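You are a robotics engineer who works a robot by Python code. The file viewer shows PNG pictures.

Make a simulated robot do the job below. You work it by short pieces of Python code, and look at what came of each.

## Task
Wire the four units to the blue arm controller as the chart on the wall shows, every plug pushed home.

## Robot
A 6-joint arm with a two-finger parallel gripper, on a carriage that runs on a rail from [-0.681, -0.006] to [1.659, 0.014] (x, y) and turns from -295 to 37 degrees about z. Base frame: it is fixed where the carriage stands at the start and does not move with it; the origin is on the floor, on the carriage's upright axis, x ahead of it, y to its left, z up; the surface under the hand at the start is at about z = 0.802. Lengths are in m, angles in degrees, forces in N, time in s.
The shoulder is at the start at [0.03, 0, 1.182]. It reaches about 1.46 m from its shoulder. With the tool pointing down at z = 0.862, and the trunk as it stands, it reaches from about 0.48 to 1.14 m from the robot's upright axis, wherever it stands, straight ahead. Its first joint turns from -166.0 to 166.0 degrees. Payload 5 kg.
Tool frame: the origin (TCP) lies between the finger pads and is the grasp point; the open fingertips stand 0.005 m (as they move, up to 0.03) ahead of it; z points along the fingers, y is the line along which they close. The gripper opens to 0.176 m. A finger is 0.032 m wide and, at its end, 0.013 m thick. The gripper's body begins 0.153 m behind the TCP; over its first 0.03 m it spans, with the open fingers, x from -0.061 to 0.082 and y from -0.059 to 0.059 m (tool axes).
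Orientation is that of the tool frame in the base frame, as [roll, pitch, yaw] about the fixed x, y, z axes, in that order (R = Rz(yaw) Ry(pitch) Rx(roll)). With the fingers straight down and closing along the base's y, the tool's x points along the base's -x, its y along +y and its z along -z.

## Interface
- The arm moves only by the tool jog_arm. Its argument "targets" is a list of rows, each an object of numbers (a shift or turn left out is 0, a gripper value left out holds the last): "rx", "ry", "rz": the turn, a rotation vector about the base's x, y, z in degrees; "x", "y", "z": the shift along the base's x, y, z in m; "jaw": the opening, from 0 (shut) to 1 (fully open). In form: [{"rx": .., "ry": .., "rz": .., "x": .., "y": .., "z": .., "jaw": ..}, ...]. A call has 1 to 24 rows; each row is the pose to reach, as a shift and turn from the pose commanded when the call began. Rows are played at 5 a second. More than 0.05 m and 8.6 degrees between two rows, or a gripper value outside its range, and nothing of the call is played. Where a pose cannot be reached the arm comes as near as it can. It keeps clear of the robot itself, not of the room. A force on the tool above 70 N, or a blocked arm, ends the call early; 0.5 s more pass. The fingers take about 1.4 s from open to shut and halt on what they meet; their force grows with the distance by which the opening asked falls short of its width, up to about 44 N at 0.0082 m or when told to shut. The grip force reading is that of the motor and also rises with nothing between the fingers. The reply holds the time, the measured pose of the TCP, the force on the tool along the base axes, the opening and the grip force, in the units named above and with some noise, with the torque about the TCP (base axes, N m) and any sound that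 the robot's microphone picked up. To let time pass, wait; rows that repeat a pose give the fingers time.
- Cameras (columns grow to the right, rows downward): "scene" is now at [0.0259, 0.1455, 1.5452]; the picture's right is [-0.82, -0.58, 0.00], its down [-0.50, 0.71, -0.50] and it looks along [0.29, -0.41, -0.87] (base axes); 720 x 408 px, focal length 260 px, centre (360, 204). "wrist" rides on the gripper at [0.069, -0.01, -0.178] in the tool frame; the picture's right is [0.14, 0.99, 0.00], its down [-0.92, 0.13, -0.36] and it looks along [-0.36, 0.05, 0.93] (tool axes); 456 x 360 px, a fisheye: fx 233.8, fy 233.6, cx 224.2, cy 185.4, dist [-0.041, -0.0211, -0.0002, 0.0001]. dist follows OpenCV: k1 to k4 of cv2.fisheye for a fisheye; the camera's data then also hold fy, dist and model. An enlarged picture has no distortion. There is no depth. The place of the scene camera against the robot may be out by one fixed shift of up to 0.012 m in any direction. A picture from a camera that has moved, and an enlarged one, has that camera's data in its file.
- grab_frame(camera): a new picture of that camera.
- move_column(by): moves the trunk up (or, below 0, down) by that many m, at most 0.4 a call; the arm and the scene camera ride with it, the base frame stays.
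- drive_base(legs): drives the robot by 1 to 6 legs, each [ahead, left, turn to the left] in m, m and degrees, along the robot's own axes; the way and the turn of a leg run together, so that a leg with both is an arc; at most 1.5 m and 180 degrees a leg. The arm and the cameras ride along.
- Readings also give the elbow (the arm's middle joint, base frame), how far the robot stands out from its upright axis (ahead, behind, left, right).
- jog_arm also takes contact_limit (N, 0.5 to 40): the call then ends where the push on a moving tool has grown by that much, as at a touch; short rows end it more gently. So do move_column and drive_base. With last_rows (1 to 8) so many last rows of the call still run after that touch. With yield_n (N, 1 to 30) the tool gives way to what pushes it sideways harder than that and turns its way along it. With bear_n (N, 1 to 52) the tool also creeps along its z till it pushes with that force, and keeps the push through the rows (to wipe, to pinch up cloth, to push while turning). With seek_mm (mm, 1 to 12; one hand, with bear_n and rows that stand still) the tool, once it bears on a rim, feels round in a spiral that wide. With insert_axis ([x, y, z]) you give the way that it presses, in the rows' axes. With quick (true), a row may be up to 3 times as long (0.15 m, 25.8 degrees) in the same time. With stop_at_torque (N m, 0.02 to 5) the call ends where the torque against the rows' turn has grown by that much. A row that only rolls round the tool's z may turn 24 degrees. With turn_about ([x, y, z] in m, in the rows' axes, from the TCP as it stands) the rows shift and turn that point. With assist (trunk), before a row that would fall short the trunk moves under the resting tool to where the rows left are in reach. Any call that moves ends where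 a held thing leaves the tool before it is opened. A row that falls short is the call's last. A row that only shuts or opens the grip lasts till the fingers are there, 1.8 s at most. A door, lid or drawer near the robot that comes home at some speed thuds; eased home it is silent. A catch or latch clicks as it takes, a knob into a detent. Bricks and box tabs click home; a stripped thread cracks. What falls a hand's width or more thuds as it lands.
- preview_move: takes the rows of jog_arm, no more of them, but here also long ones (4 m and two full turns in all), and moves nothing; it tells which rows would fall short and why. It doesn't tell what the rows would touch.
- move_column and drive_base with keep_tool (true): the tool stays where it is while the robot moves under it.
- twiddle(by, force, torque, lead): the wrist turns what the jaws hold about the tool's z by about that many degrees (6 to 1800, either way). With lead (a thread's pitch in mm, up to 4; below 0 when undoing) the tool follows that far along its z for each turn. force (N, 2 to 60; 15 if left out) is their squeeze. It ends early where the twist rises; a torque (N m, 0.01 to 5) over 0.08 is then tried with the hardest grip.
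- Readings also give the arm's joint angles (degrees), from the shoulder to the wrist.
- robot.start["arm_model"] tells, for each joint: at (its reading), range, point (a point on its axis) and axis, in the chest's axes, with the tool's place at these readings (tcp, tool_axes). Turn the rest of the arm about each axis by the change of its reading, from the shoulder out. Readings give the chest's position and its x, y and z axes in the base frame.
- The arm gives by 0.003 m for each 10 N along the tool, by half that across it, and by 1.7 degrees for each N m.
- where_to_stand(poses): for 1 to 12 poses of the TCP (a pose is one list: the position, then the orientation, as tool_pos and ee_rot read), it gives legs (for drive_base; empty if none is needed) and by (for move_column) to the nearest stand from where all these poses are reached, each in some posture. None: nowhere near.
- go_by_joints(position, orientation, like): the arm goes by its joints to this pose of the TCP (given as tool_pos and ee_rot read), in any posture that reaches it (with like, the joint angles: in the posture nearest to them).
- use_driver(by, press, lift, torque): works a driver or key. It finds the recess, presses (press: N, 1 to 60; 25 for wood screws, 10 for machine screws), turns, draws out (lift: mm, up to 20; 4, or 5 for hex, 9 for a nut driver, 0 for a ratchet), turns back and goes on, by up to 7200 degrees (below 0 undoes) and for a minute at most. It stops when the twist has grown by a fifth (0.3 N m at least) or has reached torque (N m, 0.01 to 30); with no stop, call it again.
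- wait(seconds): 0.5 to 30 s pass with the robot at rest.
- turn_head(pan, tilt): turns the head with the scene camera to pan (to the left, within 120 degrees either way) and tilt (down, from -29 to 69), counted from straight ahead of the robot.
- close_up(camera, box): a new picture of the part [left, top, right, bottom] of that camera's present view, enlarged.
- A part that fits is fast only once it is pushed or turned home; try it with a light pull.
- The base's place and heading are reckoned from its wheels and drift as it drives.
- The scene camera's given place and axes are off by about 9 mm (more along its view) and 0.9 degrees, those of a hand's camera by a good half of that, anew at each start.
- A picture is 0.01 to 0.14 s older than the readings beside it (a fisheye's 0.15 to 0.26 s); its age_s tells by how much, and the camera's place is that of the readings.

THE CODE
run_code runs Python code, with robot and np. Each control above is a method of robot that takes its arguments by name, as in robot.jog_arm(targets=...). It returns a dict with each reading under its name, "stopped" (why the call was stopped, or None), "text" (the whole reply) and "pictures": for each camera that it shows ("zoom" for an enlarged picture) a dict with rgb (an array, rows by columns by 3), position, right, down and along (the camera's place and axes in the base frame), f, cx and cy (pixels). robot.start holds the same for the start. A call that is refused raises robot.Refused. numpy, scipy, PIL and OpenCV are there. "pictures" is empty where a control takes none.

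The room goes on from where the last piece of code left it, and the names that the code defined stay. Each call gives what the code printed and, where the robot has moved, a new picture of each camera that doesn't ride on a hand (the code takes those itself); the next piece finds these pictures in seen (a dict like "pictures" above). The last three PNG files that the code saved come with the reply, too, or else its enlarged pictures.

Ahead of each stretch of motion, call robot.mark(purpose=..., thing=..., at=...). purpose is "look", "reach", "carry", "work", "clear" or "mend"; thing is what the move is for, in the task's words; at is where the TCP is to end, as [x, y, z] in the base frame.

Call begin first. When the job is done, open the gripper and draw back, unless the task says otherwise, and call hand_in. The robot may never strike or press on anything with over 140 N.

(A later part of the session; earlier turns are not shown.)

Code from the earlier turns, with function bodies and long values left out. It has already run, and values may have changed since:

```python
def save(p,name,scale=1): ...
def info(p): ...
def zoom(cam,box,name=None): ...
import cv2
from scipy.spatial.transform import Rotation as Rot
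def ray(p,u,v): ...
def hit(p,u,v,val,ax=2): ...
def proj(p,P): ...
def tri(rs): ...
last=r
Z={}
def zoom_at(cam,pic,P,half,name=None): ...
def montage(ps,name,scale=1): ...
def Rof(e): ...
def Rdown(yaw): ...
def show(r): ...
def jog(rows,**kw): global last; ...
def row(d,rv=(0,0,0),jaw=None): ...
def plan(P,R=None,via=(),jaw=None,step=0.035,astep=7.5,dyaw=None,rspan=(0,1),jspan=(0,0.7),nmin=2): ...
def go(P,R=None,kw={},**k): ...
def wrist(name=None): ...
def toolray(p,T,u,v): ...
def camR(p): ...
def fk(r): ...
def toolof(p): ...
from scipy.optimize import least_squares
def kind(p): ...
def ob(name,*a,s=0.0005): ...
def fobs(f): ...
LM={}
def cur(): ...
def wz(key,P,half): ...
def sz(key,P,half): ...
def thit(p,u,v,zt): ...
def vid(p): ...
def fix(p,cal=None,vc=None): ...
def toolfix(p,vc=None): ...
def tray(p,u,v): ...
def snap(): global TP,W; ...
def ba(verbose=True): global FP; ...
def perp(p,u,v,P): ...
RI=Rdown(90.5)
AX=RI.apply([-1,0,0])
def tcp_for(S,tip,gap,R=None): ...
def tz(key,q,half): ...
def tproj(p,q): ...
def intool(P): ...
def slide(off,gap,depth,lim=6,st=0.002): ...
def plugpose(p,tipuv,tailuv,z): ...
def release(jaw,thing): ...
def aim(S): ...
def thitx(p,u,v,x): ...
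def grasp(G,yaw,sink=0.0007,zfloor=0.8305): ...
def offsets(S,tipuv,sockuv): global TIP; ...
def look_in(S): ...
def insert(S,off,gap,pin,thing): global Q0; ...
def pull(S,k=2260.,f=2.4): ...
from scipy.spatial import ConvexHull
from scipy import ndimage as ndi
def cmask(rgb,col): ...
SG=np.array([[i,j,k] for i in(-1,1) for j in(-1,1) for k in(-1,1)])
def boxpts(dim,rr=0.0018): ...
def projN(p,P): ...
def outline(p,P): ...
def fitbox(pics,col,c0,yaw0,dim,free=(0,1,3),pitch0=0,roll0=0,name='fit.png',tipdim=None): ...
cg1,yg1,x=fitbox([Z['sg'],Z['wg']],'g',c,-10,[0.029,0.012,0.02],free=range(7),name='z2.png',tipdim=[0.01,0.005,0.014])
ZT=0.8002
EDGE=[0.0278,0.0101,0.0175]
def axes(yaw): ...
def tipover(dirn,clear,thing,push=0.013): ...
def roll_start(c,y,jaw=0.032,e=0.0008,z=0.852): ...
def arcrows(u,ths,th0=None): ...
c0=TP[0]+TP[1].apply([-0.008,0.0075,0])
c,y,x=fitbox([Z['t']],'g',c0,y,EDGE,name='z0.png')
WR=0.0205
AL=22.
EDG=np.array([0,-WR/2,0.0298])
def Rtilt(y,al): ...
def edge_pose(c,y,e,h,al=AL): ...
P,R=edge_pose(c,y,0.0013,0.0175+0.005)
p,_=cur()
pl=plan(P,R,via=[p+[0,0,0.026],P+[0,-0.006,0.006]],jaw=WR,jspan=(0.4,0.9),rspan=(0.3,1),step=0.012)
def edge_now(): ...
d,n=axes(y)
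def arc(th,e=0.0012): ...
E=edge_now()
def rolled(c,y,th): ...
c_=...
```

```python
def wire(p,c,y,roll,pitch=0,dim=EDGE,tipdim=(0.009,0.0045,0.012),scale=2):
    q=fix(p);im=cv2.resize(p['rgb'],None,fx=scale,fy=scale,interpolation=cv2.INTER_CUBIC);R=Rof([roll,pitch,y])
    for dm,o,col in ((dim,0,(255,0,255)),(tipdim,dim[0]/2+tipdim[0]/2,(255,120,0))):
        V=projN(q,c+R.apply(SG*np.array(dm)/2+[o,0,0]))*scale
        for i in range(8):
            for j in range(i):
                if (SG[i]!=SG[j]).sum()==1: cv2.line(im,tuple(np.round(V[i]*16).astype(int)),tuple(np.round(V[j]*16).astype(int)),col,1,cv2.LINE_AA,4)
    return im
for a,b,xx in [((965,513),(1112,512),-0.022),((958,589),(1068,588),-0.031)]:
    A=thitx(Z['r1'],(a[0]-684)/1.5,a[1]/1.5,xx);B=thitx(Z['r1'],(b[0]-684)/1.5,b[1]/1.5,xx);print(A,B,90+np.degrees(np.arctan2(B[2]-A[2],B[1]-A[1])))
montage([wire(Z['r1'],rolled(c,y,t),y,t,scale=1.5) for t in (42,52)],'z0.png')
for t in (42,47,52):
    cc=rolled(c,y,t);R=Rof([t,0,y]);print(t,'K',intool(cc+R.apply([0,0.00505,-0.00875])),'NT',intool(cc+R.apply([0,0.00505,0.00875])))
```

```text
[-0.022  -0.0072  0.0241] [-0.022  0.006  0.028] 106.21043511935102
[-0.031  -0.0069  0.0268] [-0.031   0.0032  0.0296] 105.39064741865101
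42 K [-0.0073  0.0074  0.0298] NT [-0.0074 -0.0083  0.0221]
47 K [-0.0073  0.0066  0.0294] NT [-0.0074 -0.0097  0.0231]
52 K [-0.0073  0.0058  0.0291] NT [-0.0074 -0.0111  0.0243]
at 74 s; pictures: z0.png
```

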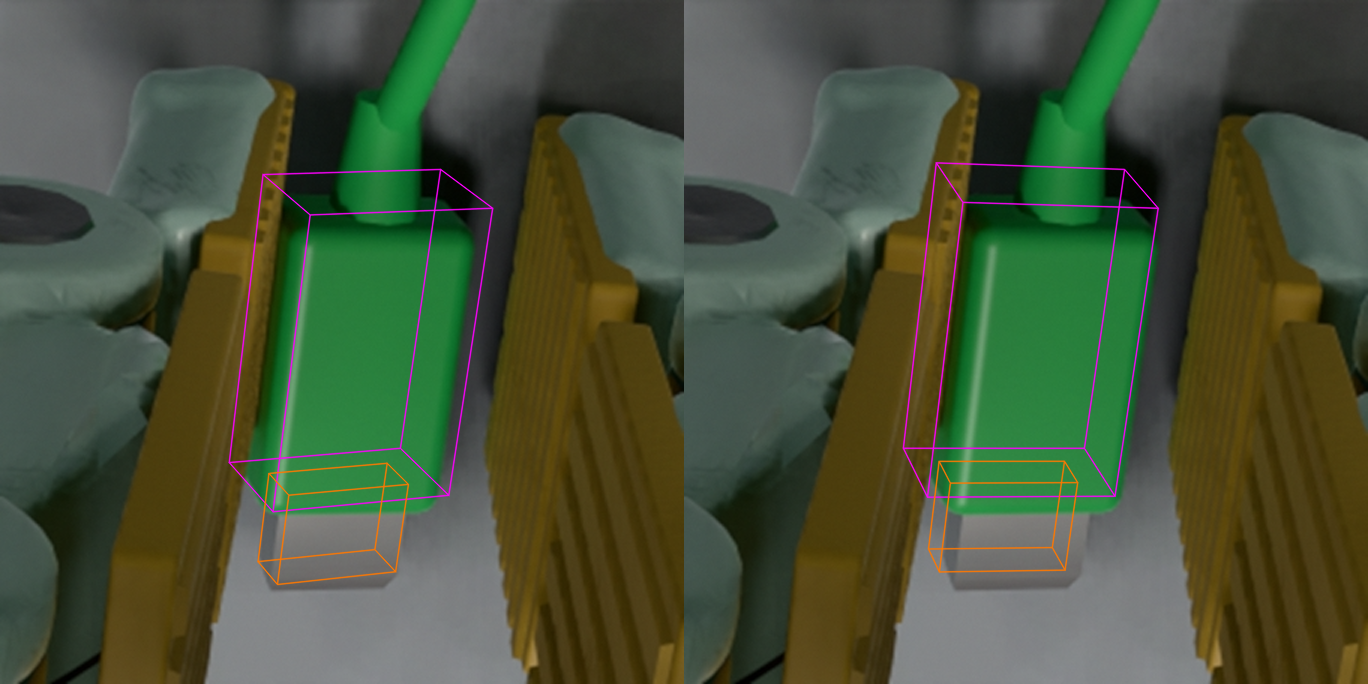

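```python
r=jog([row(-n*0.001+[0,0,-0.0012]),row(-n*0.0019+[0,0,-0.0025])])
snap();E=edge_now();print('e',-(E-c)@n,'h',E[2]-ZT)
tz('r2',[-0.009,0,0.028],26);sz('t2',rolled(c,y,48),22)
montage([Z['r2'],Z['t2']],'z1.png',1.5)
```

```text
t 75.1 pos [0.2522, -0.4808, 0.8353] rot [-158.2, 0.3, 166.7] F [0.4, 2.0, 3.0] T [0.09, -0.03, -0.03] open 0.0202 ff 0.1  
   > joints allow a turn about the tool's z of: [110.0, -240.0]
tool [ 0.2527 -0.4802  0.8348] [-158.1892    0.2422  166.6897] spread [0.0012 0.0011 0.001 ]
e 0.014610785090430662 h 0.010662845362836793
at 75 s; pictures: scene, z1.png
```

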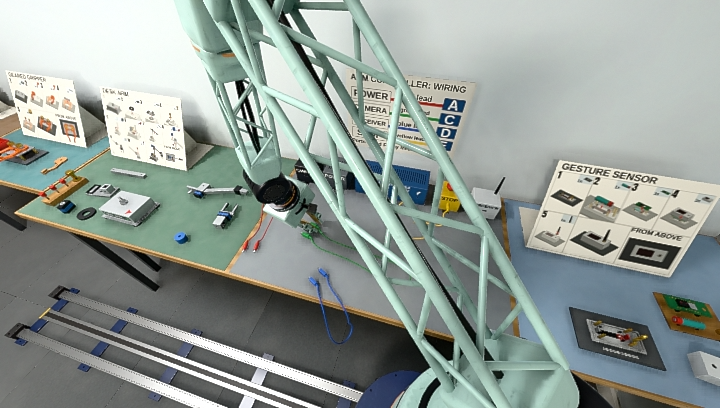

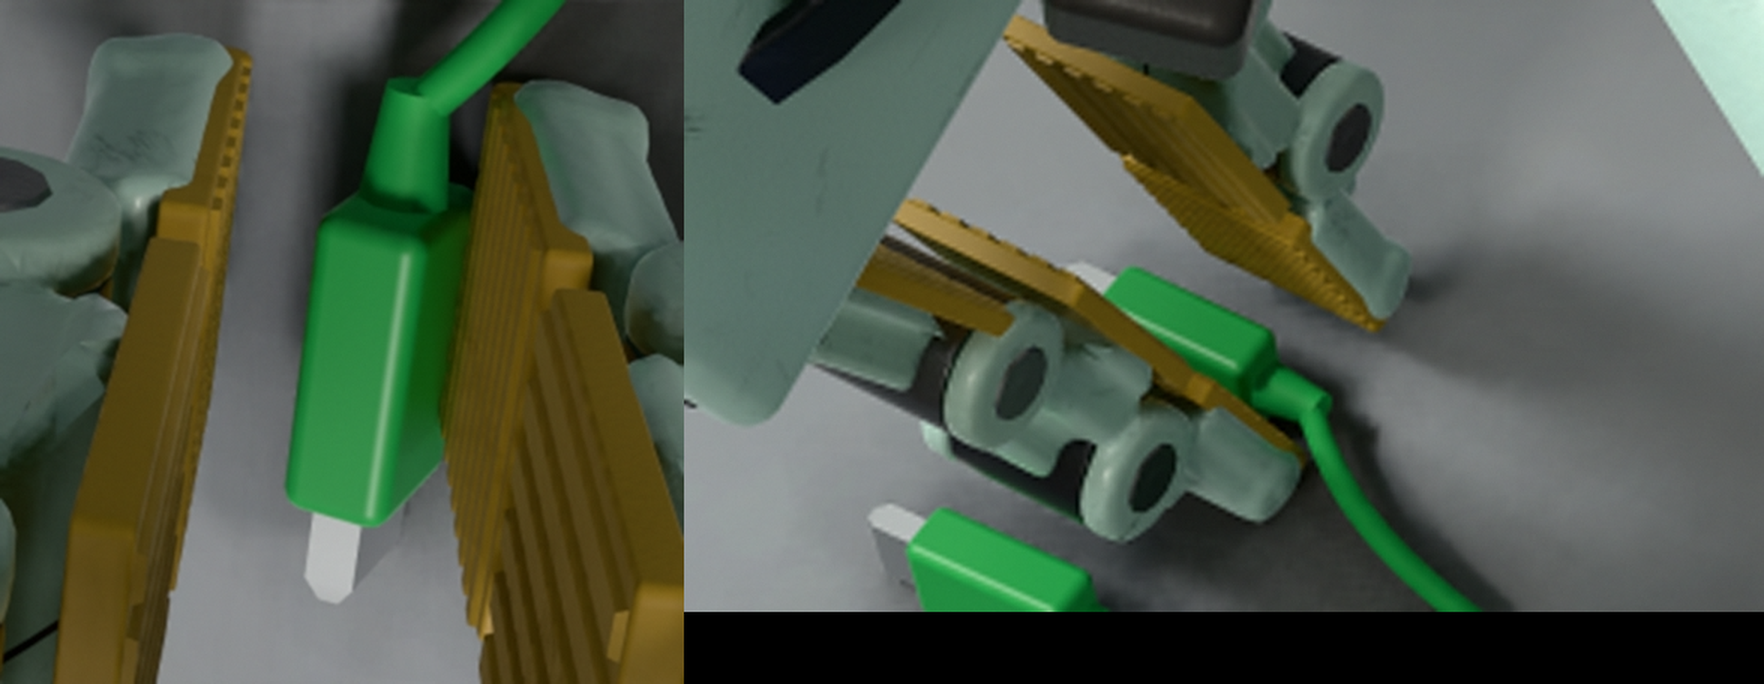

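```python
c0=c+n*0.003
c,y,x=fitbox([Z['r2']],'g',c0,y,EDGE,name='z0.png');d,n=axes(y);print('to twin',(cg1-c)@n)
NE=TP[0]+TP[1].apply([0,0.0101,0.0298]);cl=(NE-c)@n-0.005;print('clear',cl)
AL=25.
push=0.056-(cg1-c)@n;c=c-n*push
P,R=edge_pose(c,y,0.0,0.0175+0.005,AL);p,R0=cur();rv=np.degrees((R*R0.inv()).as_rotvec());a=-n*(push+cl);D=P-p
robot.mark(purpose='mend',thing='green plug: slipped back on edge, set the fingertip on it again',at=P.tolist())
up=np.array([0,0,1.])
jog([row(a*0.3+up*0.002),row(a*0.75+up*0.002),row(a+up*0.003),row(a*0.95+up*0.010,rv*0.3),row((a+D)/2*[1,1,0]+up*(D[2]+0.002),rv*0.7),row(D,rv)])
snap();wz('t',c,30);sz('t2',c,25)
c,y,x=fitbox([Z['t']],'g',c,y,EDGE,name='z0.png',tipdim=[0.009,0.0045,0.012]);save(Z['t2'],'z1.png')
d,n=axes(y);E=edge_now();print('e',-(E-c)@n,'h',E[2]-ZT,'back',-(E-c)@d,'to twin',(cg1-c)@n)
```

```text
c [ 0.2595 -0.4879  0.809 ] yaw -13.37 dim [27.8 10.1 17.5] pitch,roll [0. 0.] med 0.2045678528200921
to twin 0.049786859528775304
clear -0.0007027919820589631
t 76.9 pos [0.2561, -0.4713, 0.8464] rot [-154.7, 0.2, 166.7] F [0.1, 0.4, 0.1] T [0.02, -0.07, 0.01] open 0.0202 ff 0.0  
   > joints allow a turn about the tool's z of: [100.0, -240.0]
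tool [ 0.2553 -0.4716  0.8457] [-154.7236    0.2855  166.6526] spread [0.0022 0.001  0.0018]
c [ 0.2576 -0.494   0.809 ] yaw -18.99 dim [27.8 10.1 17.5] pitch,roll [0. 0.] med 0.6525483732655666
e 0.0012957605985340177 h 0.02286836564524808 back 0.007187986763278229 to twin 0.055617796711766636
at 77 s; pictures: scene, z0.png, z1.png
```

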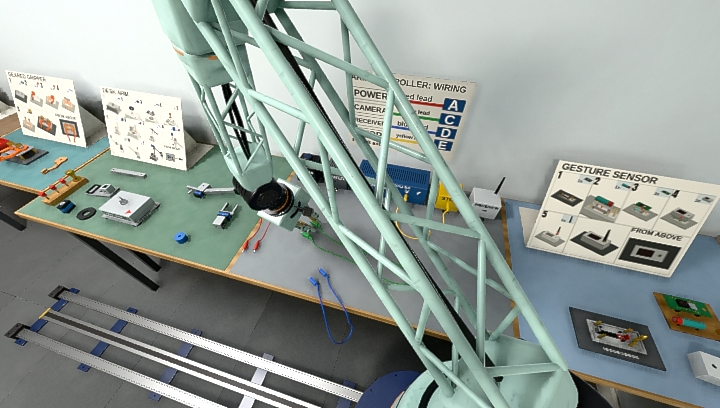

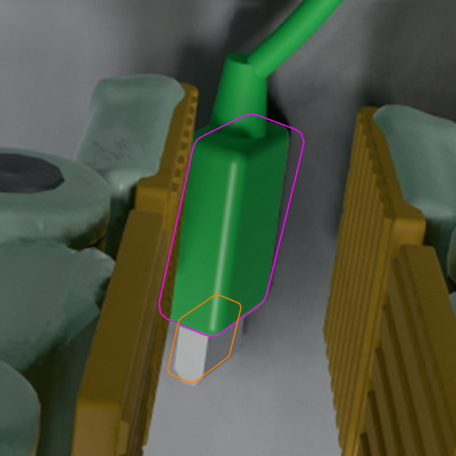

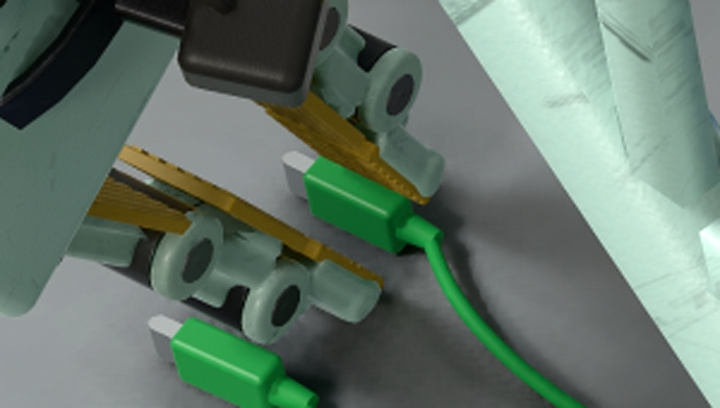

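```python
def fingermask(p):
    q=fix(p);m=np.zeros(p['rgb'].shape[:2],np.uint8);w=last['opening']/2
    for s in(-1,1):
        for (y0,y1,z0,z1,xx) in((0,0.013,-0.008,0.0302,0.0158),(0.0015,0.022,-0.062,0.012,0.0158),(0.005,0.031,-0.078,-0.001,0.018)):
            V=np.array([[a,s*(w+b),c_] for a in(-xx,xx) for b in(y0,y1) for c_ in(z0,z1)]);uv=projN(q,TP[0]+TP[1].apply(V))
            cv2.fillConvexPoly(m,np.round(uv[ConvexHull(uv).vertices]).astype(np.int32),1)
    return ndi.binary_dilation(m,iterations=5)
def fitbox(pics,col,c0,yaw0,dim,free=(0,1,3),pitch0=0,roll0=0,name='fit.png',tipdim=None):
    fx=[fix(p) for p in pics];SD=[];OC=[fingermask(p) for p in pics]
    for p in pics:
        m=ndi.binary_fill_holes(cmask(p['rgb'],col));SD.append(np.where(m,-(ndi.distance_transform_edt(m)-0.5),ndi.distance_transform_edt(~m)-0.5))
    x0=np.r_[np.array(c0)*1000,yaw0,np.array(dim)*1000,pitch0,roll0].astype(float);free=list(free)
    def full(y): x=x0.copy();x[free]+=y;return x
    def model(x): return x[:3]/1000+Rof([x[8],x[7],x[3]]).apply(boxpts(x[4:7]/1000))
    def samp(a,o,order=1): return ndi.map_coordinates(a,[o[:,1]-0.5,o[:,0]-0.5],order=order,mode='nearest')
    def res(y):
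        x=full(y);P=model(x)
        return np.concatenate([(samp(sd,outline(p,P))*((x[:3]/1000-p['position'])@p['along'])/p['f']*1000)[k] for p,sd,k in zip(fx,SD,keep)])
    def jac(y): return np.array([(res(y+e*0.1)-res(y-e*0.1))/0.2 for e in np.eye(len(y))]).T
    y=np.zeros(len(free))
    for fs in (3,1,0.3,0.2):
        keep=[samp(oc.astype(float),outline(p,model(full(y))))<0.5 for p,oc in zip(fx,OC)]
        S=least_squares(res,y,jac,loss='cauchy',f_scale=fs);y=S.x
    x=full(y);print('c',x[:3]/1000,'yaw',round(x[3],2),'dim',x[4:7],'pitch,roll',x[7:],'med',round(np.median(abs(S.fun)),3),'n',len(S.fun))
    ims=[]
    for p in fx:
        im=p['rgb'].copy();cv2.polylines(im,[np.round((outline(p,model(x))-0.5)*16).astype(np.int32)],True,(255,0,255),1,cv2.LINE_AA,4)
        if tipdim is not None:
            Pt=x[:3]/1000+Rof([x[8],x[7],x[3]]).apply(boxpts(tipdim,0.0005)+[x[4]/2000+tipdim[0]/2,0,0]);cv2.polylines(im,[np.round((outline(p,Pt)-0.5)*16).astype(np.int32)],True,(255,120,0),1,cv2.LINE_AA,4)
        ims.append(im)
    montage(ims,name);return x[:3]/1000,x[3],x
TE=[0.009,0.0045,0.012];TF=[0.009,0.012,0.0045]
c,y,x=fitbox([Z['t']],'g',c,-13.4,EDGE,name='z0.png',tipdim=TE)
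d,n=axes(y);E=edge_now();print('e',-(E-c)@n,'h',E[2]-ZT,'back',-(E-c)@d,'to twin',(cg1-c)@n)
_=fitbox([Z['t2']],'g',c,-13.4,EDGE,name='z1.png',tipdim=TE)
```

```text
c [ 0.2575 -0.4951  0.809 ] yaw -13.17 dim [27.8 10.1 17.5] pitch,roll [0. 0.] med 0.054 n 54
e -0.0005380456112899839 h 0.02286836564524808 back 0.007398358042079245 to twin 0.05719158611892835
c [ 0.2566 -0.4948  0.809 ] yaw -13.06 dim [27.8 10.1 17.5] pitch,roll [0. 0.] med 0.1 n 56
at 77 s; pictures: z0.png, z1.png
```

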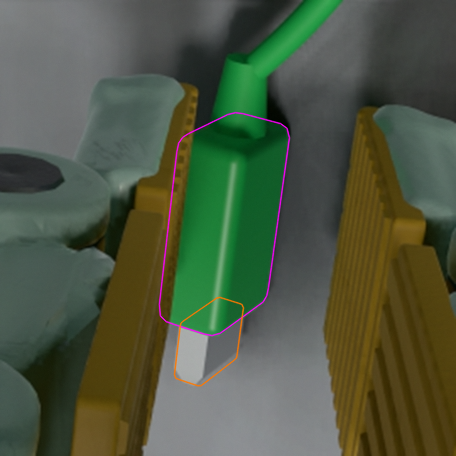

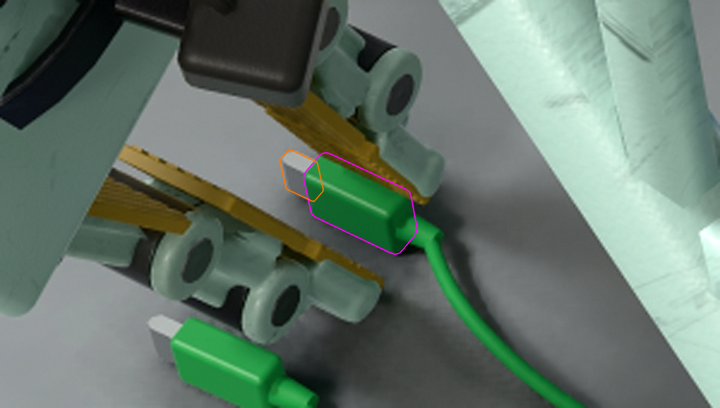

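```python
def roll_pinch(c,y,thing,e_aim=-0.2e-3):
    d,n=axes(y);E=edge_now();cor=-n*(e_aim+(E-c)@n);h=E[2]-ZT-0.0165
    robot.mark(purpose='work',thing=thing,at=(TP[0]-n*0.0125+[0,0,-h-0.005]).tolist())
    r=jog([row(cor+[0,0,-x]) for x in np.arange(h-0.003,h+0.0046,0.0015)],contact_limit=3)
    snap();E=edge_now();print('touch: e',-(E-c)@n,'h',E[2]-ZT)
    if not r['stopped'] or abs(E[2]-ZT-0.0165)>0.002: return
    S=[(0,1.2),(3.6,1.1),(7.2,1.4),(10.5,2.5),(12.8,4.1),(12.8,5.2)]
    rows=[row(-n*a/1000+[0,0,-b/1000]) for a,b in S]+[row(-n*0.0126+[0,0,-0.0057],jaw=0.0155)]
    jog(rows);snap();E=edge_now();print('e',-(E-c)@n,'h',E[2]-ZT)
def look_hand(name='z1.png'):
    tz('t',[-0.009,0,0.028],28);sz('t2',TP[0]+TP[1].apply([-0.005,0,0.028]),22);montage([Z['t'],Z['t2']],name,1.5)
roll_pinch(c,y,'green plug: roll it over and pinch it across its width');look_hand()
```

```text
t 78.2 pos [0.2564, -0.4709, 0.8398] rot [-154.9, 0.2, 166.7] F [0.3, -0.3, -0.8] T [0.02, 0.01, 0.01] open 0.0202 ff 0.1 STOP stopped in row 4: the force on the tool changed by as much as was asked; the commanded pose now lies on the row's line, as far along as the tool got
   > joints allow a turn about the tool's z of: [100.0, -240.0]
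   > stopped in row 4: the force on the tool changed by as much as was asked; the commanded pose now lies on the row's line, as far along as the tool got
tool [ 0.2563 -0.4716  0.8395] [-154.8145    0.2353  166.7322] spread [0.001  0.0017 0.0005]
touch: e -0.0007811311817841934 h 0.01658923457865813
t 80.0 pos [0.2536, -0.4852, 0.8354] rot [-154.6, 0.4, 166.6] F [1.6, -1.8, 6.4] T [-0.05, 0.05, 0.05] open 0.0191 ff 16.7  
   > joints allow a turn about the tool's z of: [100.0, -240.0]
tool [ 0.2527 -0.4852  0.8352] [-154.5103    0.3501  166.5905] spread [0.0015 0.0003 0.0005]
e 0.012902364769516486 h 0.012178514080483538
at 80 s; pictures: scene, z1.png
```

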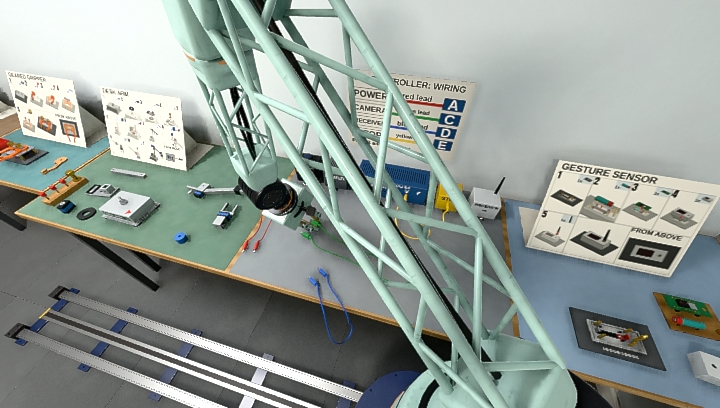

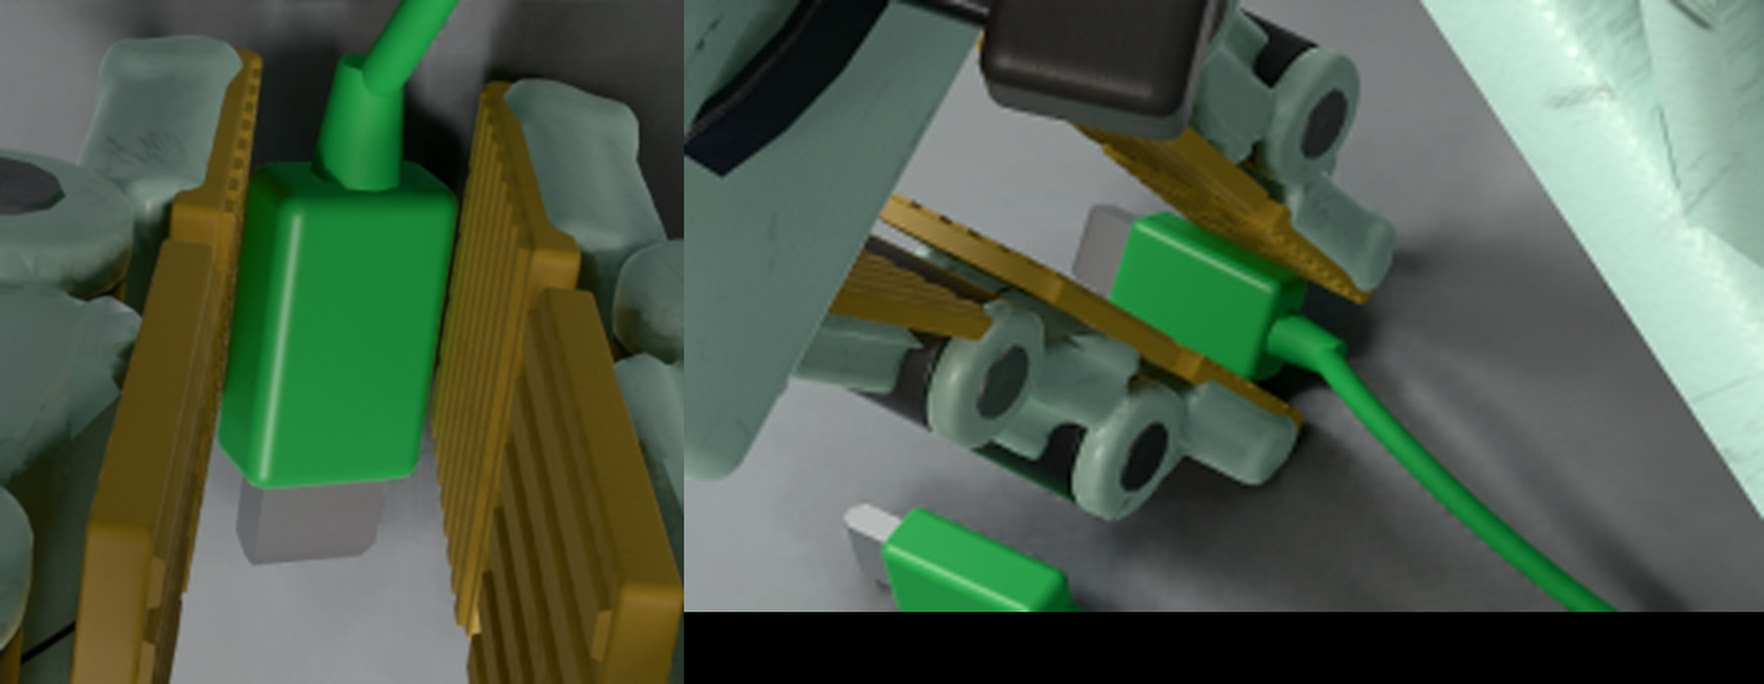

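```python
def rho_from(p,a,b,xx):
    A=thitx(p,*a,xx);B=thitx(p,*b,xx);r_=90-np.degrees(np.arctan2(B[2]-A[2],B[1]-A[1]));print(A,B,'rho',r_);return r_
rho_from(Z['t'],(268/1.5,488/1.5),(410/1.5,478/1.5),-0.0215);rho_from(Z['t'],(256/1.5,564/1.5),(364/1.5,554/1.5),-0.0305)
c0=TP[0]+TP[1].apply([-0.0075,0,0.027])
c_,y_,x=fitbox([Z['t'],Z['t2']],'g',c0,y,EDGE,roll0=42,free=(0,1,2,3,8),name='z0.png',tipdim=TE);print(intool(c_))
c_,y_,x=fitbox([Z['t']],'g',c0,y,EDGE,roll0=42,free=(0,1,2,3,7,8),name='z1.png',tipdim=TE);print(intool(c_))
```

```text
[-0.0215 -0.0044  0.0223] [-0.0215  0.0083  0.0278] rho 66.47325698337255
[-0.0305 -0.0045  0.025 ] [-0.0305  0.0054  0.0295] rho 65.53229257896312
c [ 0.2573 -0.4987  0.8095] yaw -9.64 dim [27.8 10.1 17.5] pitch,roll [ 0.     45.9863] med 0.139 n 74
[-0.0075  0.0001  0.0284]
c [ 0.2256 -0.4499  0.907 ] yaw -13.82 dim [27.8 10.1 17.5] pitch,roll [63.3669 68.0613] med 0.031 n 34
[ 0.0341 -0.0057 -0.0771]
at 80 s; pictures: z0.png, z1.png
```

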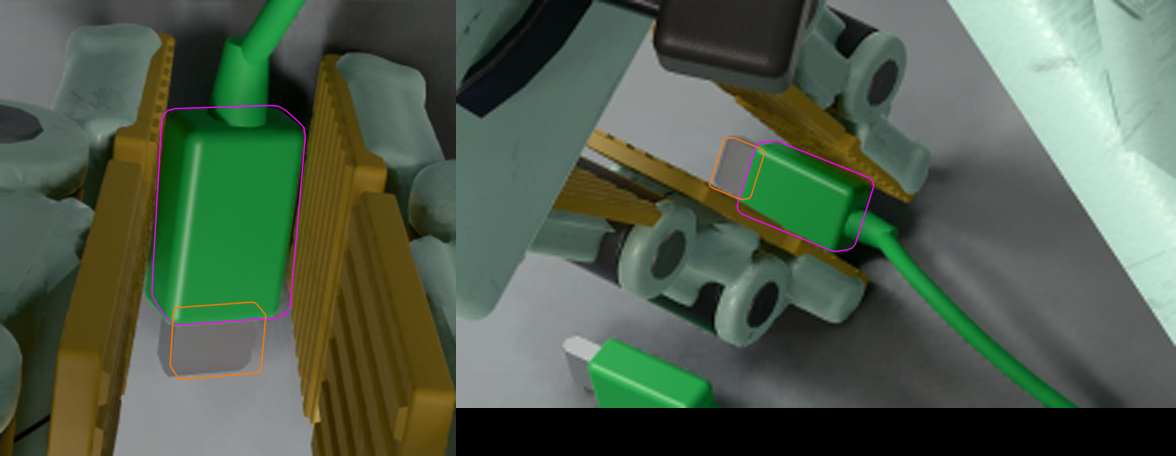

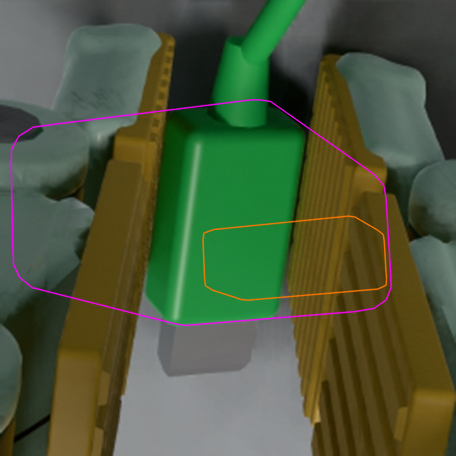

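```python
def square_up(y,rho=66,zc=0.028,press=0.008):
    d,n=axes(y);p,R=cur();a=np.radians(rho)
    pv=p+R.apply([-0.0075,0.00875*np.sin(a)-0.00505*np.cos(a),zc+0.00875*np.cos(a)+0.00505*np.sin(a)]);print('pivot',pv)
    rv=(Rdown(y+180)*R.inv()).as_rotvec();rows=[]
    for f in (0.1,0.3,0.55,0.78,0.93,1.0):
        D=pv+Rot.from_rotvec(rv*f).apply(p-pv)-p;rows.append(row(D,np.degrees(rv*f)))
    for f in (0.25,0.5,0.75,1.0): rows.append(row(D+f*(-n*0.0045+[0,0,-press]),np.degrees(rv)))
    return jog(rows)
square_up(-13.3);snap();look_hand()
```

```text
pivot [ 0.2579 -0.4969  0.8   ]
t 82.5 pos [0.249, -0.5027, 0.8302] rot [-180.0, 0.1, 166.9] F [1.2, 2.2, 9.7] T [0.07, -0.08, -0.04] open 0.0169 ff 8.7  
   > joints allow a turn about the tool's z of: [200.0, -140.0]
tool [ 0.2487 -0.5035  0.8297] [-179.9676    0.0257  166.9282] spread [0.0012 0.0012 0.0014]
at 83 s; pictures: scene, z1.png
```

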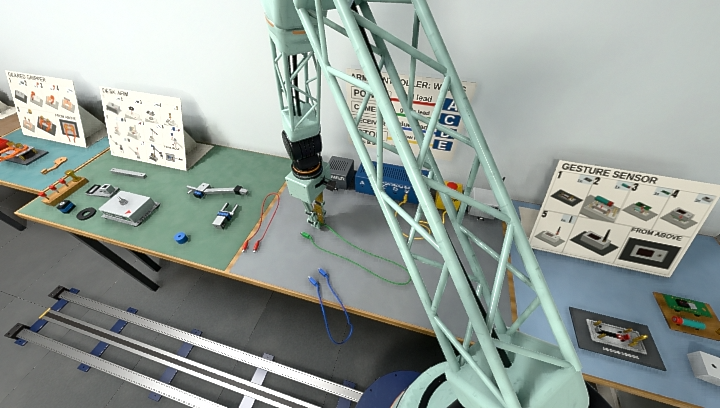

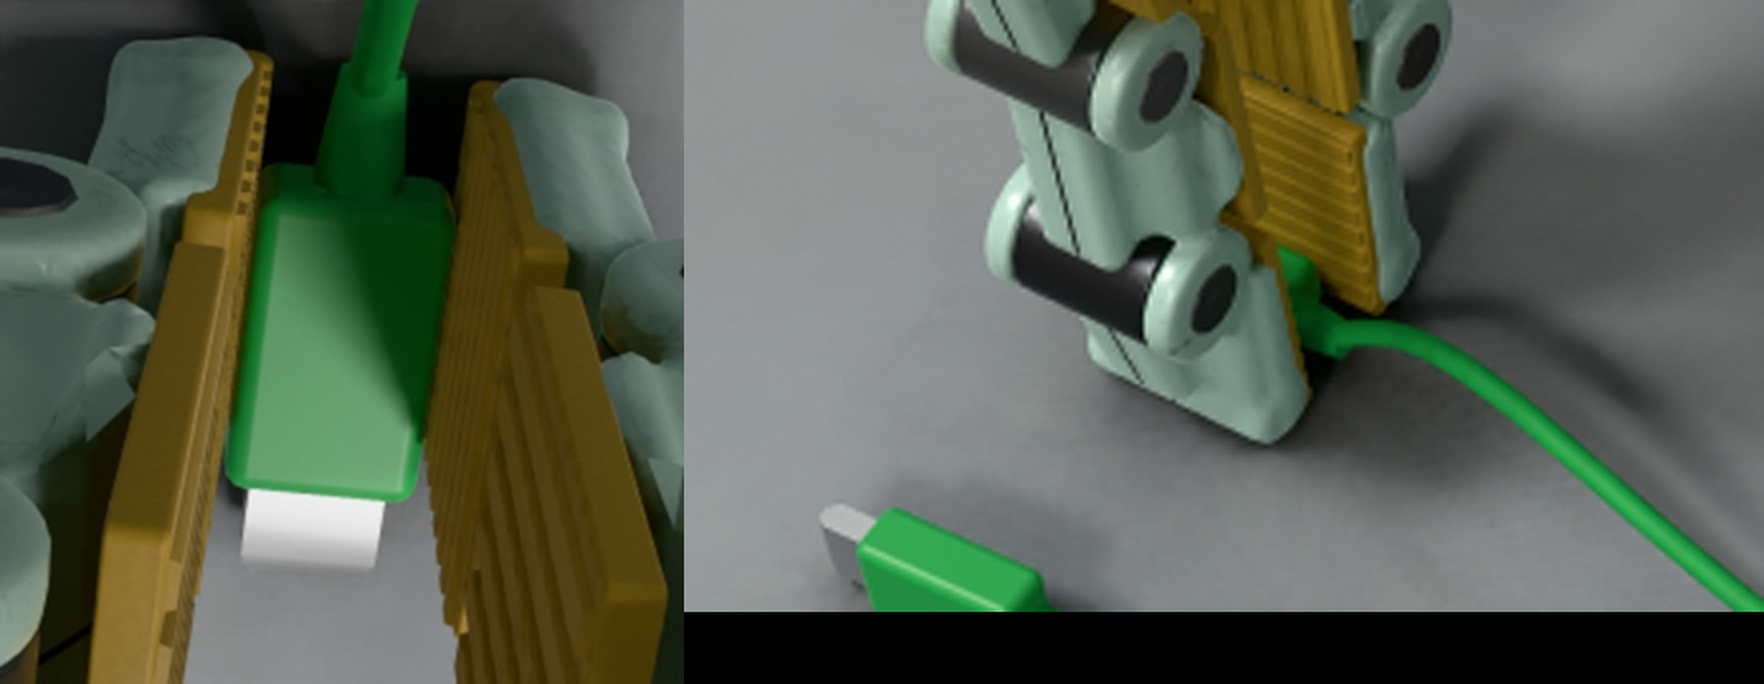

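```python
jog([row([0,0,0.001],jaw=0)]*2);snap();tz('t',[-0.014,0,0.025],26);save(Z['t'],'z0.png',2)
zt=TP[0][2]-(ZT+0.0048);print(zt)
```

```text
t 83.0 pos [0.2489, -0.5032, 0.8301] rot [179.8, 0.0, 167.0] F [1.5, 3.8, 10.0] T [0.11, 0.01, -0.04] open 0.0171 ff 38.1  
   > joints allow a turn about the tool's z of: [200.0, -140.0]
tool [ 0.2481 -0.5035  0.8294] [179.7883  -0.034  166.9325] spread [0.0014 0.0007 0.0013]
0.024365990457234643
at 83 s; pictures: scene, z0.png
```

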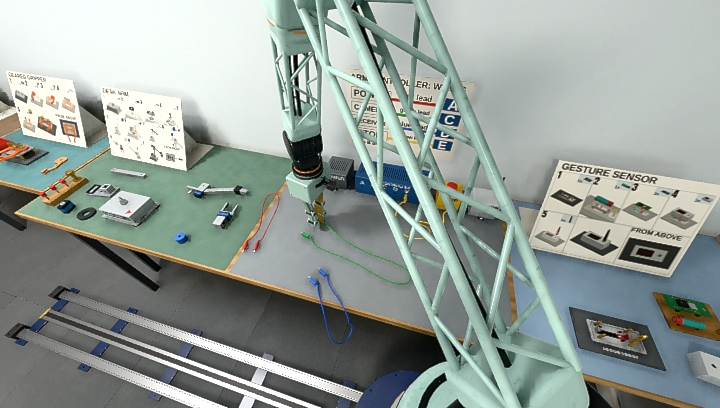

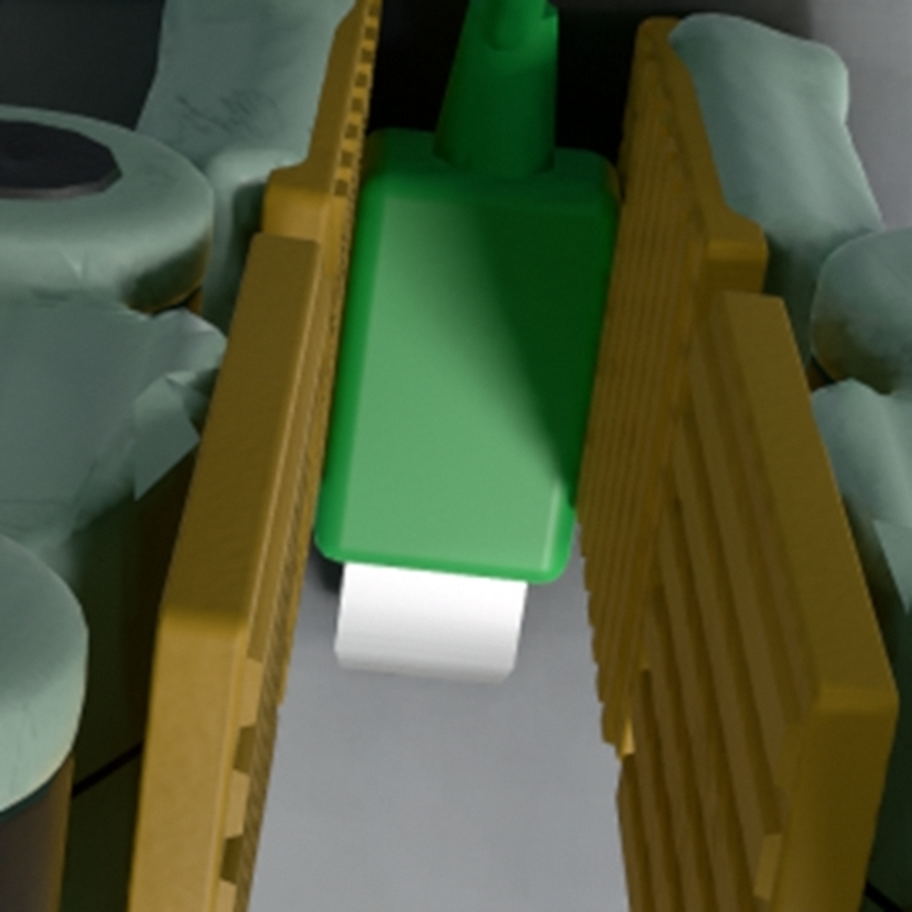

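```python
def front_edge(p,col,zt):
    a=ndi.gaussian_filter(p['rgb'].astype(float),(1,1,0));v={'g':a[...,1]-a[...,0],'b':a[...,2]-a[...,0]}[col]
    ys=np.linspace(-0.005,0.005,21);xs=np.linspace(-0.017,-0.027,201);X=[];zz=zt-0.004
    for yy in ys:
        uv=projN(fix(p),TP[0]+TP[1].apply(np.c_[xs,np.full(201,yy),np.full(201,zz)]))
        s=ndi.map_coordinates(v,[uv[:,1]-0.5,uv[:,0]-0.5],order=1);g=-np.gradient(ndi.gaussian_filter1d(s,2));i=g.argmax();w=np.clip(g[max(i-6,0):i+7],0,None);X.append((xs[max(i-6,0):i+7]*w).sum()/w.sum())
    k,x0=np.polyfit(ys,X,1);o=tray(p,200,200)[0];t=(o[0]-x0)/(zz-o[2]);rho=90-np.degrees(np.arctan(k/t))
    print('front x',round(x0,4),'rho',round(rho,1),'rms',np.std(X-np.polyval([k,x0],ys)).round(5));return x0,rho
fx_,rho=front_edge(Z['t'],'g',zt)
print(thit(Z['t'],341/2,668/2,zt-0.0015),thit(Z['t'],505/2,683/2,zt-0.0015))
print(thit(Z['t'],160/2,613/2,-0.061),thit(Z['t'],897/2,696/2,-0.061))
```

```text
front x -0.0208 rho 89.0 rms 1e-05
[-0.03   -0.0055  0.0229] [-0.0297  0.0056  0.0229]
[ 0.0154 -0.0147 -0.061 ] [ 0.0155  0.0146 -0.061 ]
at 83 s; pictures: none, as the robot has not moved
```

```python
TIP=np.array([fx_-0.009,0.0,zt])
def defl(): return np.array(last['contact_force'])/[2600,2600,3500]
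def carry(S,thing,via1=(0,0,0.11),via2=(0,0.10,0.03),R=None,**k):
    R=R or RI;P=tcp_for(LM[S],TIP,0.010,R);robot.mark(purpose='carry',thing=thing,at=P.tolist());p,_=cur()
    k.setdefault('rspan',(0.1,0.9));r=go(P+defl(),R,via=[p+via1,P+via2],**k);aim(S)
carry('C','green lead, first plug to port C')
print(front_edge(Z['aim'],'g',zt))
```

```text
rows 16
t 86.7 pos [0.0467, -0.6596, 0.8665] rot [-180.0, -0.1, 90.4] F [-0.1, 1.0, 0.6] T [-0.06, -0.03, 0.01] open 0.017 ff 37.5  
   > joints allow a turn about the tool's z of: [150.0, -190.0]
tool [ 0.0469 -0.6593  0.8656] [-179.9971   -0.1109   90.4998] spread [0.0004 0.0015 0.0021]
pred tip [453.1244 501.7688] socket [424.3992 628.7667]
front x -0.0208 rho 88.6 rms 2e-05
(np.float64(-0.020798149411976528), np.float64(88.57345992766787))
at 87 s; pictures: scene, z0.png, z1.png
```

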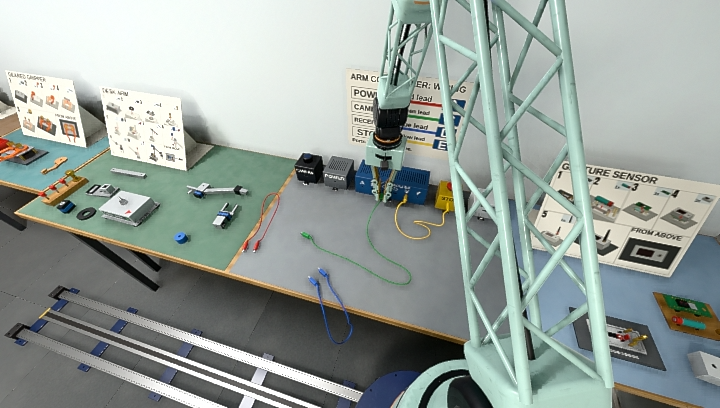

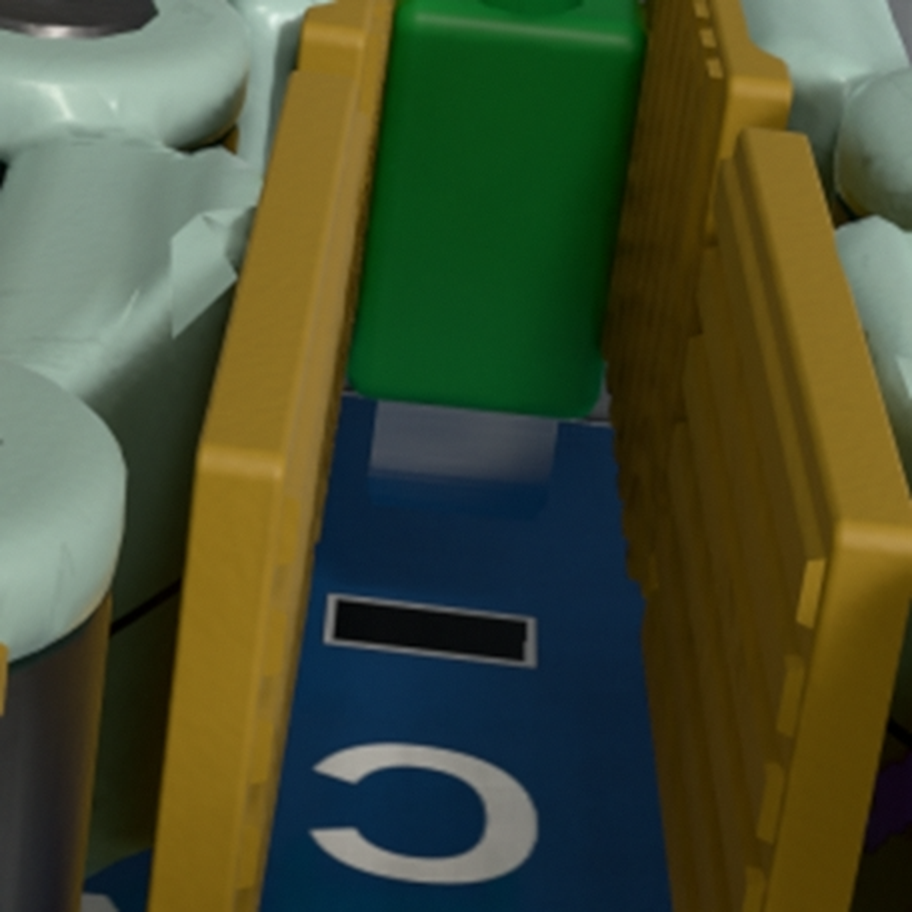

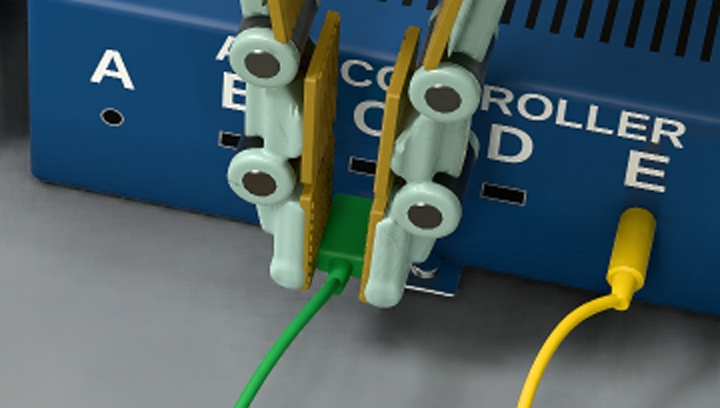

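```python
def offsets_flat(S,luv,ruv,sockuv):
    a=thit(Z['aim'],luv[0]/2,luv[1]/2,TIP[2]-0.00225);b=thit(Z['aim'],ruv[0]/2,ruv[1]/2,TIP[2]-0.00225);TIP[1]=(a[1]+b[1])/2
    q=thit(Z['aim'],sockuv[0]/2,sockuv[1]/2,intool(LM[S])[2]);D=TP[1].apply(q-TIP);gap=D@AX;off=D-gap*AX
    print('TIP',TIP,'w',b[1]-a[1],'gap',gap,'off',off,'socket at',TP[0]+TP[1].apply(q));return off,gap
off,gap=offsets_flat('C',(375,430),(555,447),(431,631))
insert('C',off*0.8,gap,0.009,'green plug into port C')
```

```text
TIP [-0.0298  0.0001  0.0244] w 0.012005662071898328 gap 0.010576719417093107 off [-0.0003 -0.     -0.0009] socket at [ 0.0471 -0.6997  0.8402]
t 88.7 pos [0.0468, -0.6727, 0.8654] rot [179.9, -0.2, 90.5] F [1.2, -1.1, 0.6] T [-0.12, -0.03, -0.01] open 0.017 ff 38.9 STOP stopped in row 8: the force on the tool changed by as much as was asked; the commanded pose now lies on the row's line, as far along as the tool got
   > joints allow a turn about the tool's z of: [150.0, -190.0]
   > stopped in row 8: the force on the tool changed by as much as was asked; the commanded pose now lies on the row's line, as far along as the tool got
tool [ 0.0464 -0.6728  0.8645] [179.9408  -0.3654  90.4937] spread [0.0009 0.0004 0.002 ]
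depth 0.0028037914815736893
tool [ 0.0464 -0.6728  0.8645] [179.9408  -0.3654  90.4937] spread [0.0009 0.0004 0.002 ]
depth 0.0028037914815736893
at 89 s; pictures: scene, z0.png
```

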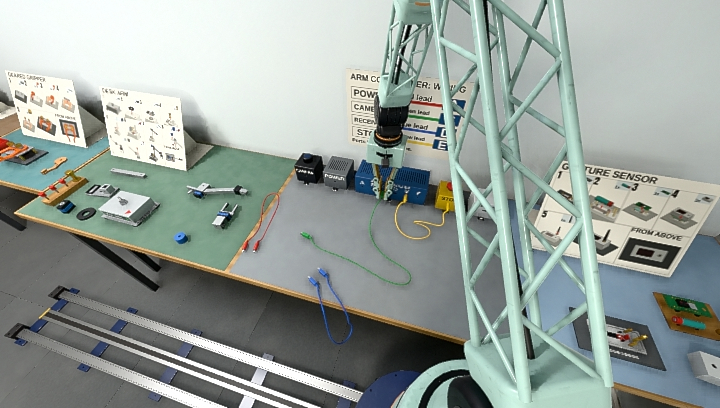

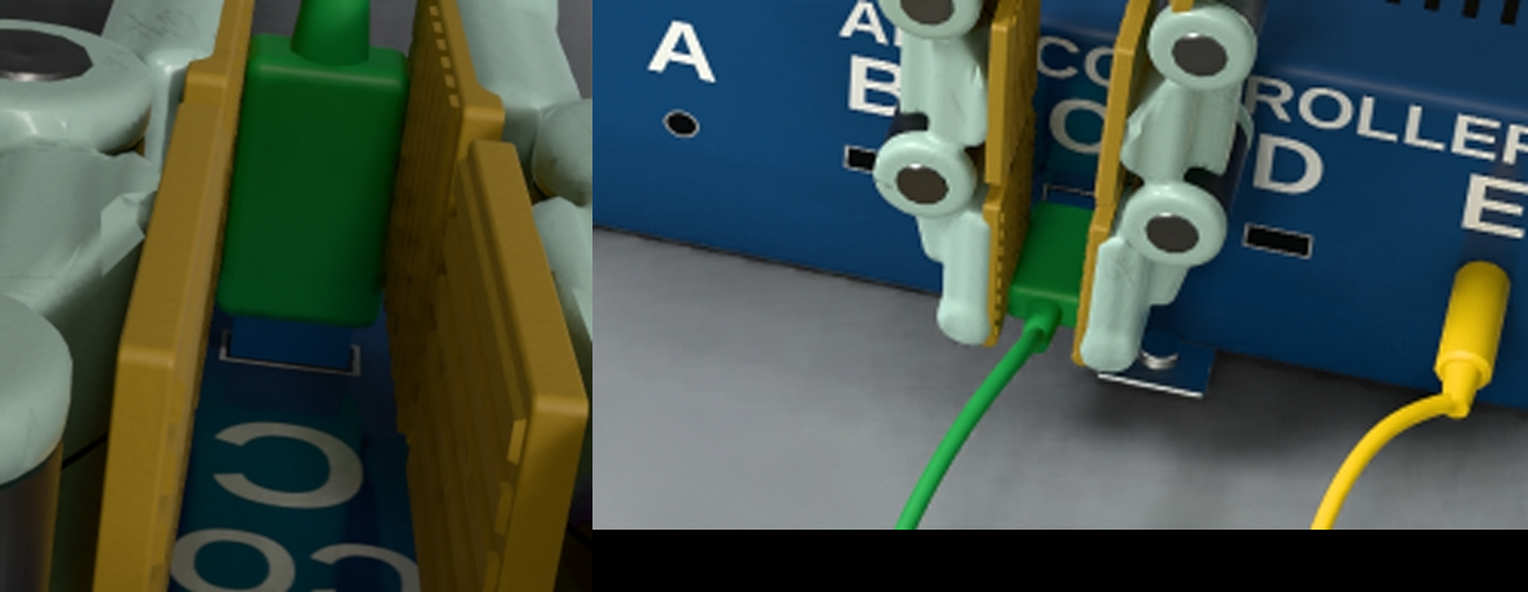

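```python
def push(S,L,lim=28):
    n_=int(np.ceil(L/0.002));r=jog([row(AX*L*(i+1)/n_) for i in range(n_)],contact_limit=lim);look_in(S)
push('C',0.0115)
```

```text
t 90.2 pos [0.0464, -0.6796, 0.8661] rot [-179.9, -0.7, 90.4] F [0.0, 11.8, 2.0] T [0.23, 0.04, -0.02] open 0.017 ff 37.3  
   > joints allow a turn about the tool's z of: [150.0, -190.0]
   > heard: snap
tool [ 0.0469 -0.6794  0.8651] [-179.9104   -0.739    90.4509] spread [0.0012 0.0005 0.0018]
depth 0.009217773137170343
at 90 s; pictures: scene, z0.png
```

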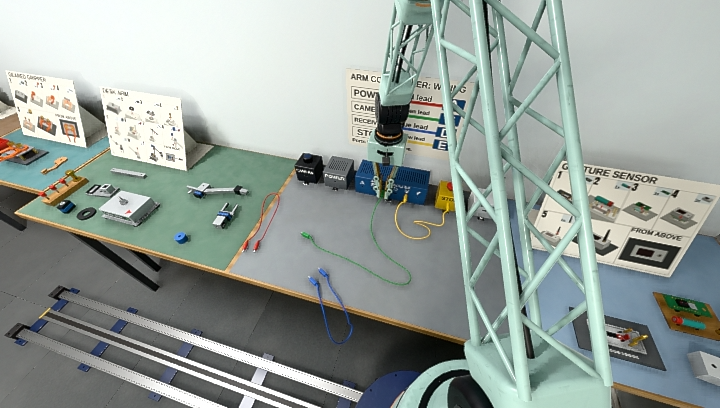

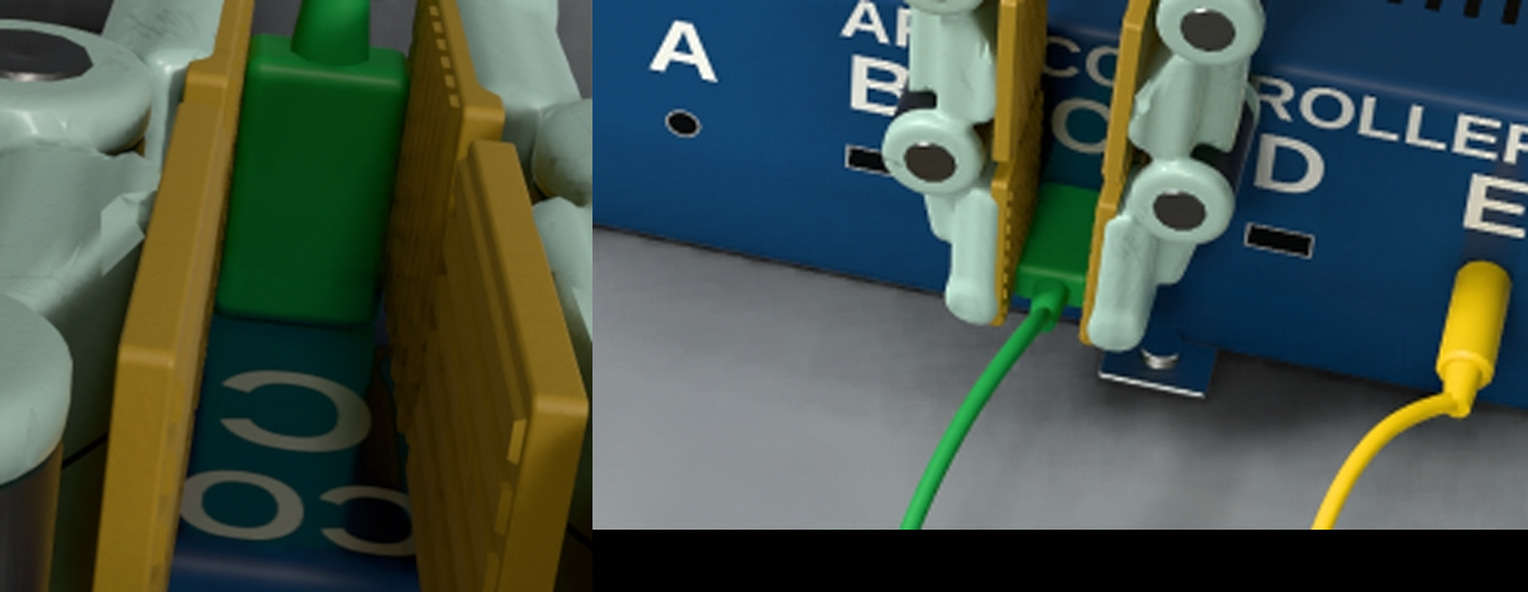

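```python
pull('C',k=2550.,f=2.8)
sz('t2',cg1,25);c,y,x=fitbox([Z['t2']],'g',[cg1[0],cg1[1],ZT+0.00875],yg1,EDGE,name='z1.png',tipdim=TE)
```

```text
t 91.1 pos [0.0464, -0.6793, 0.8658] rot [179.9, 0.0, 90.5] F [0.6, -3.5, -0.6] T [-0.12, -0.01, -0.02] open 0.017 ff 38.0  
   > mean force: [0.68, -0.66, -0.49]
   > joints allow a turn about the tool's z of: [150.0, -190.0]
tool [ 0.0463 -0.6792  0.8645] [179.9801   0.0672  90.4427] spread [0.0004 0.0007 0.0021]
depth 0.009436502508648323
c [ 0.2682 -0.4381  0.809 ] yaw -11.68 dim [27.8 10.1 17.5] pitch,roll [0. 0.] med 0.19 n 90
at 91 s; pictures: scene, z0.png, z1.png
```

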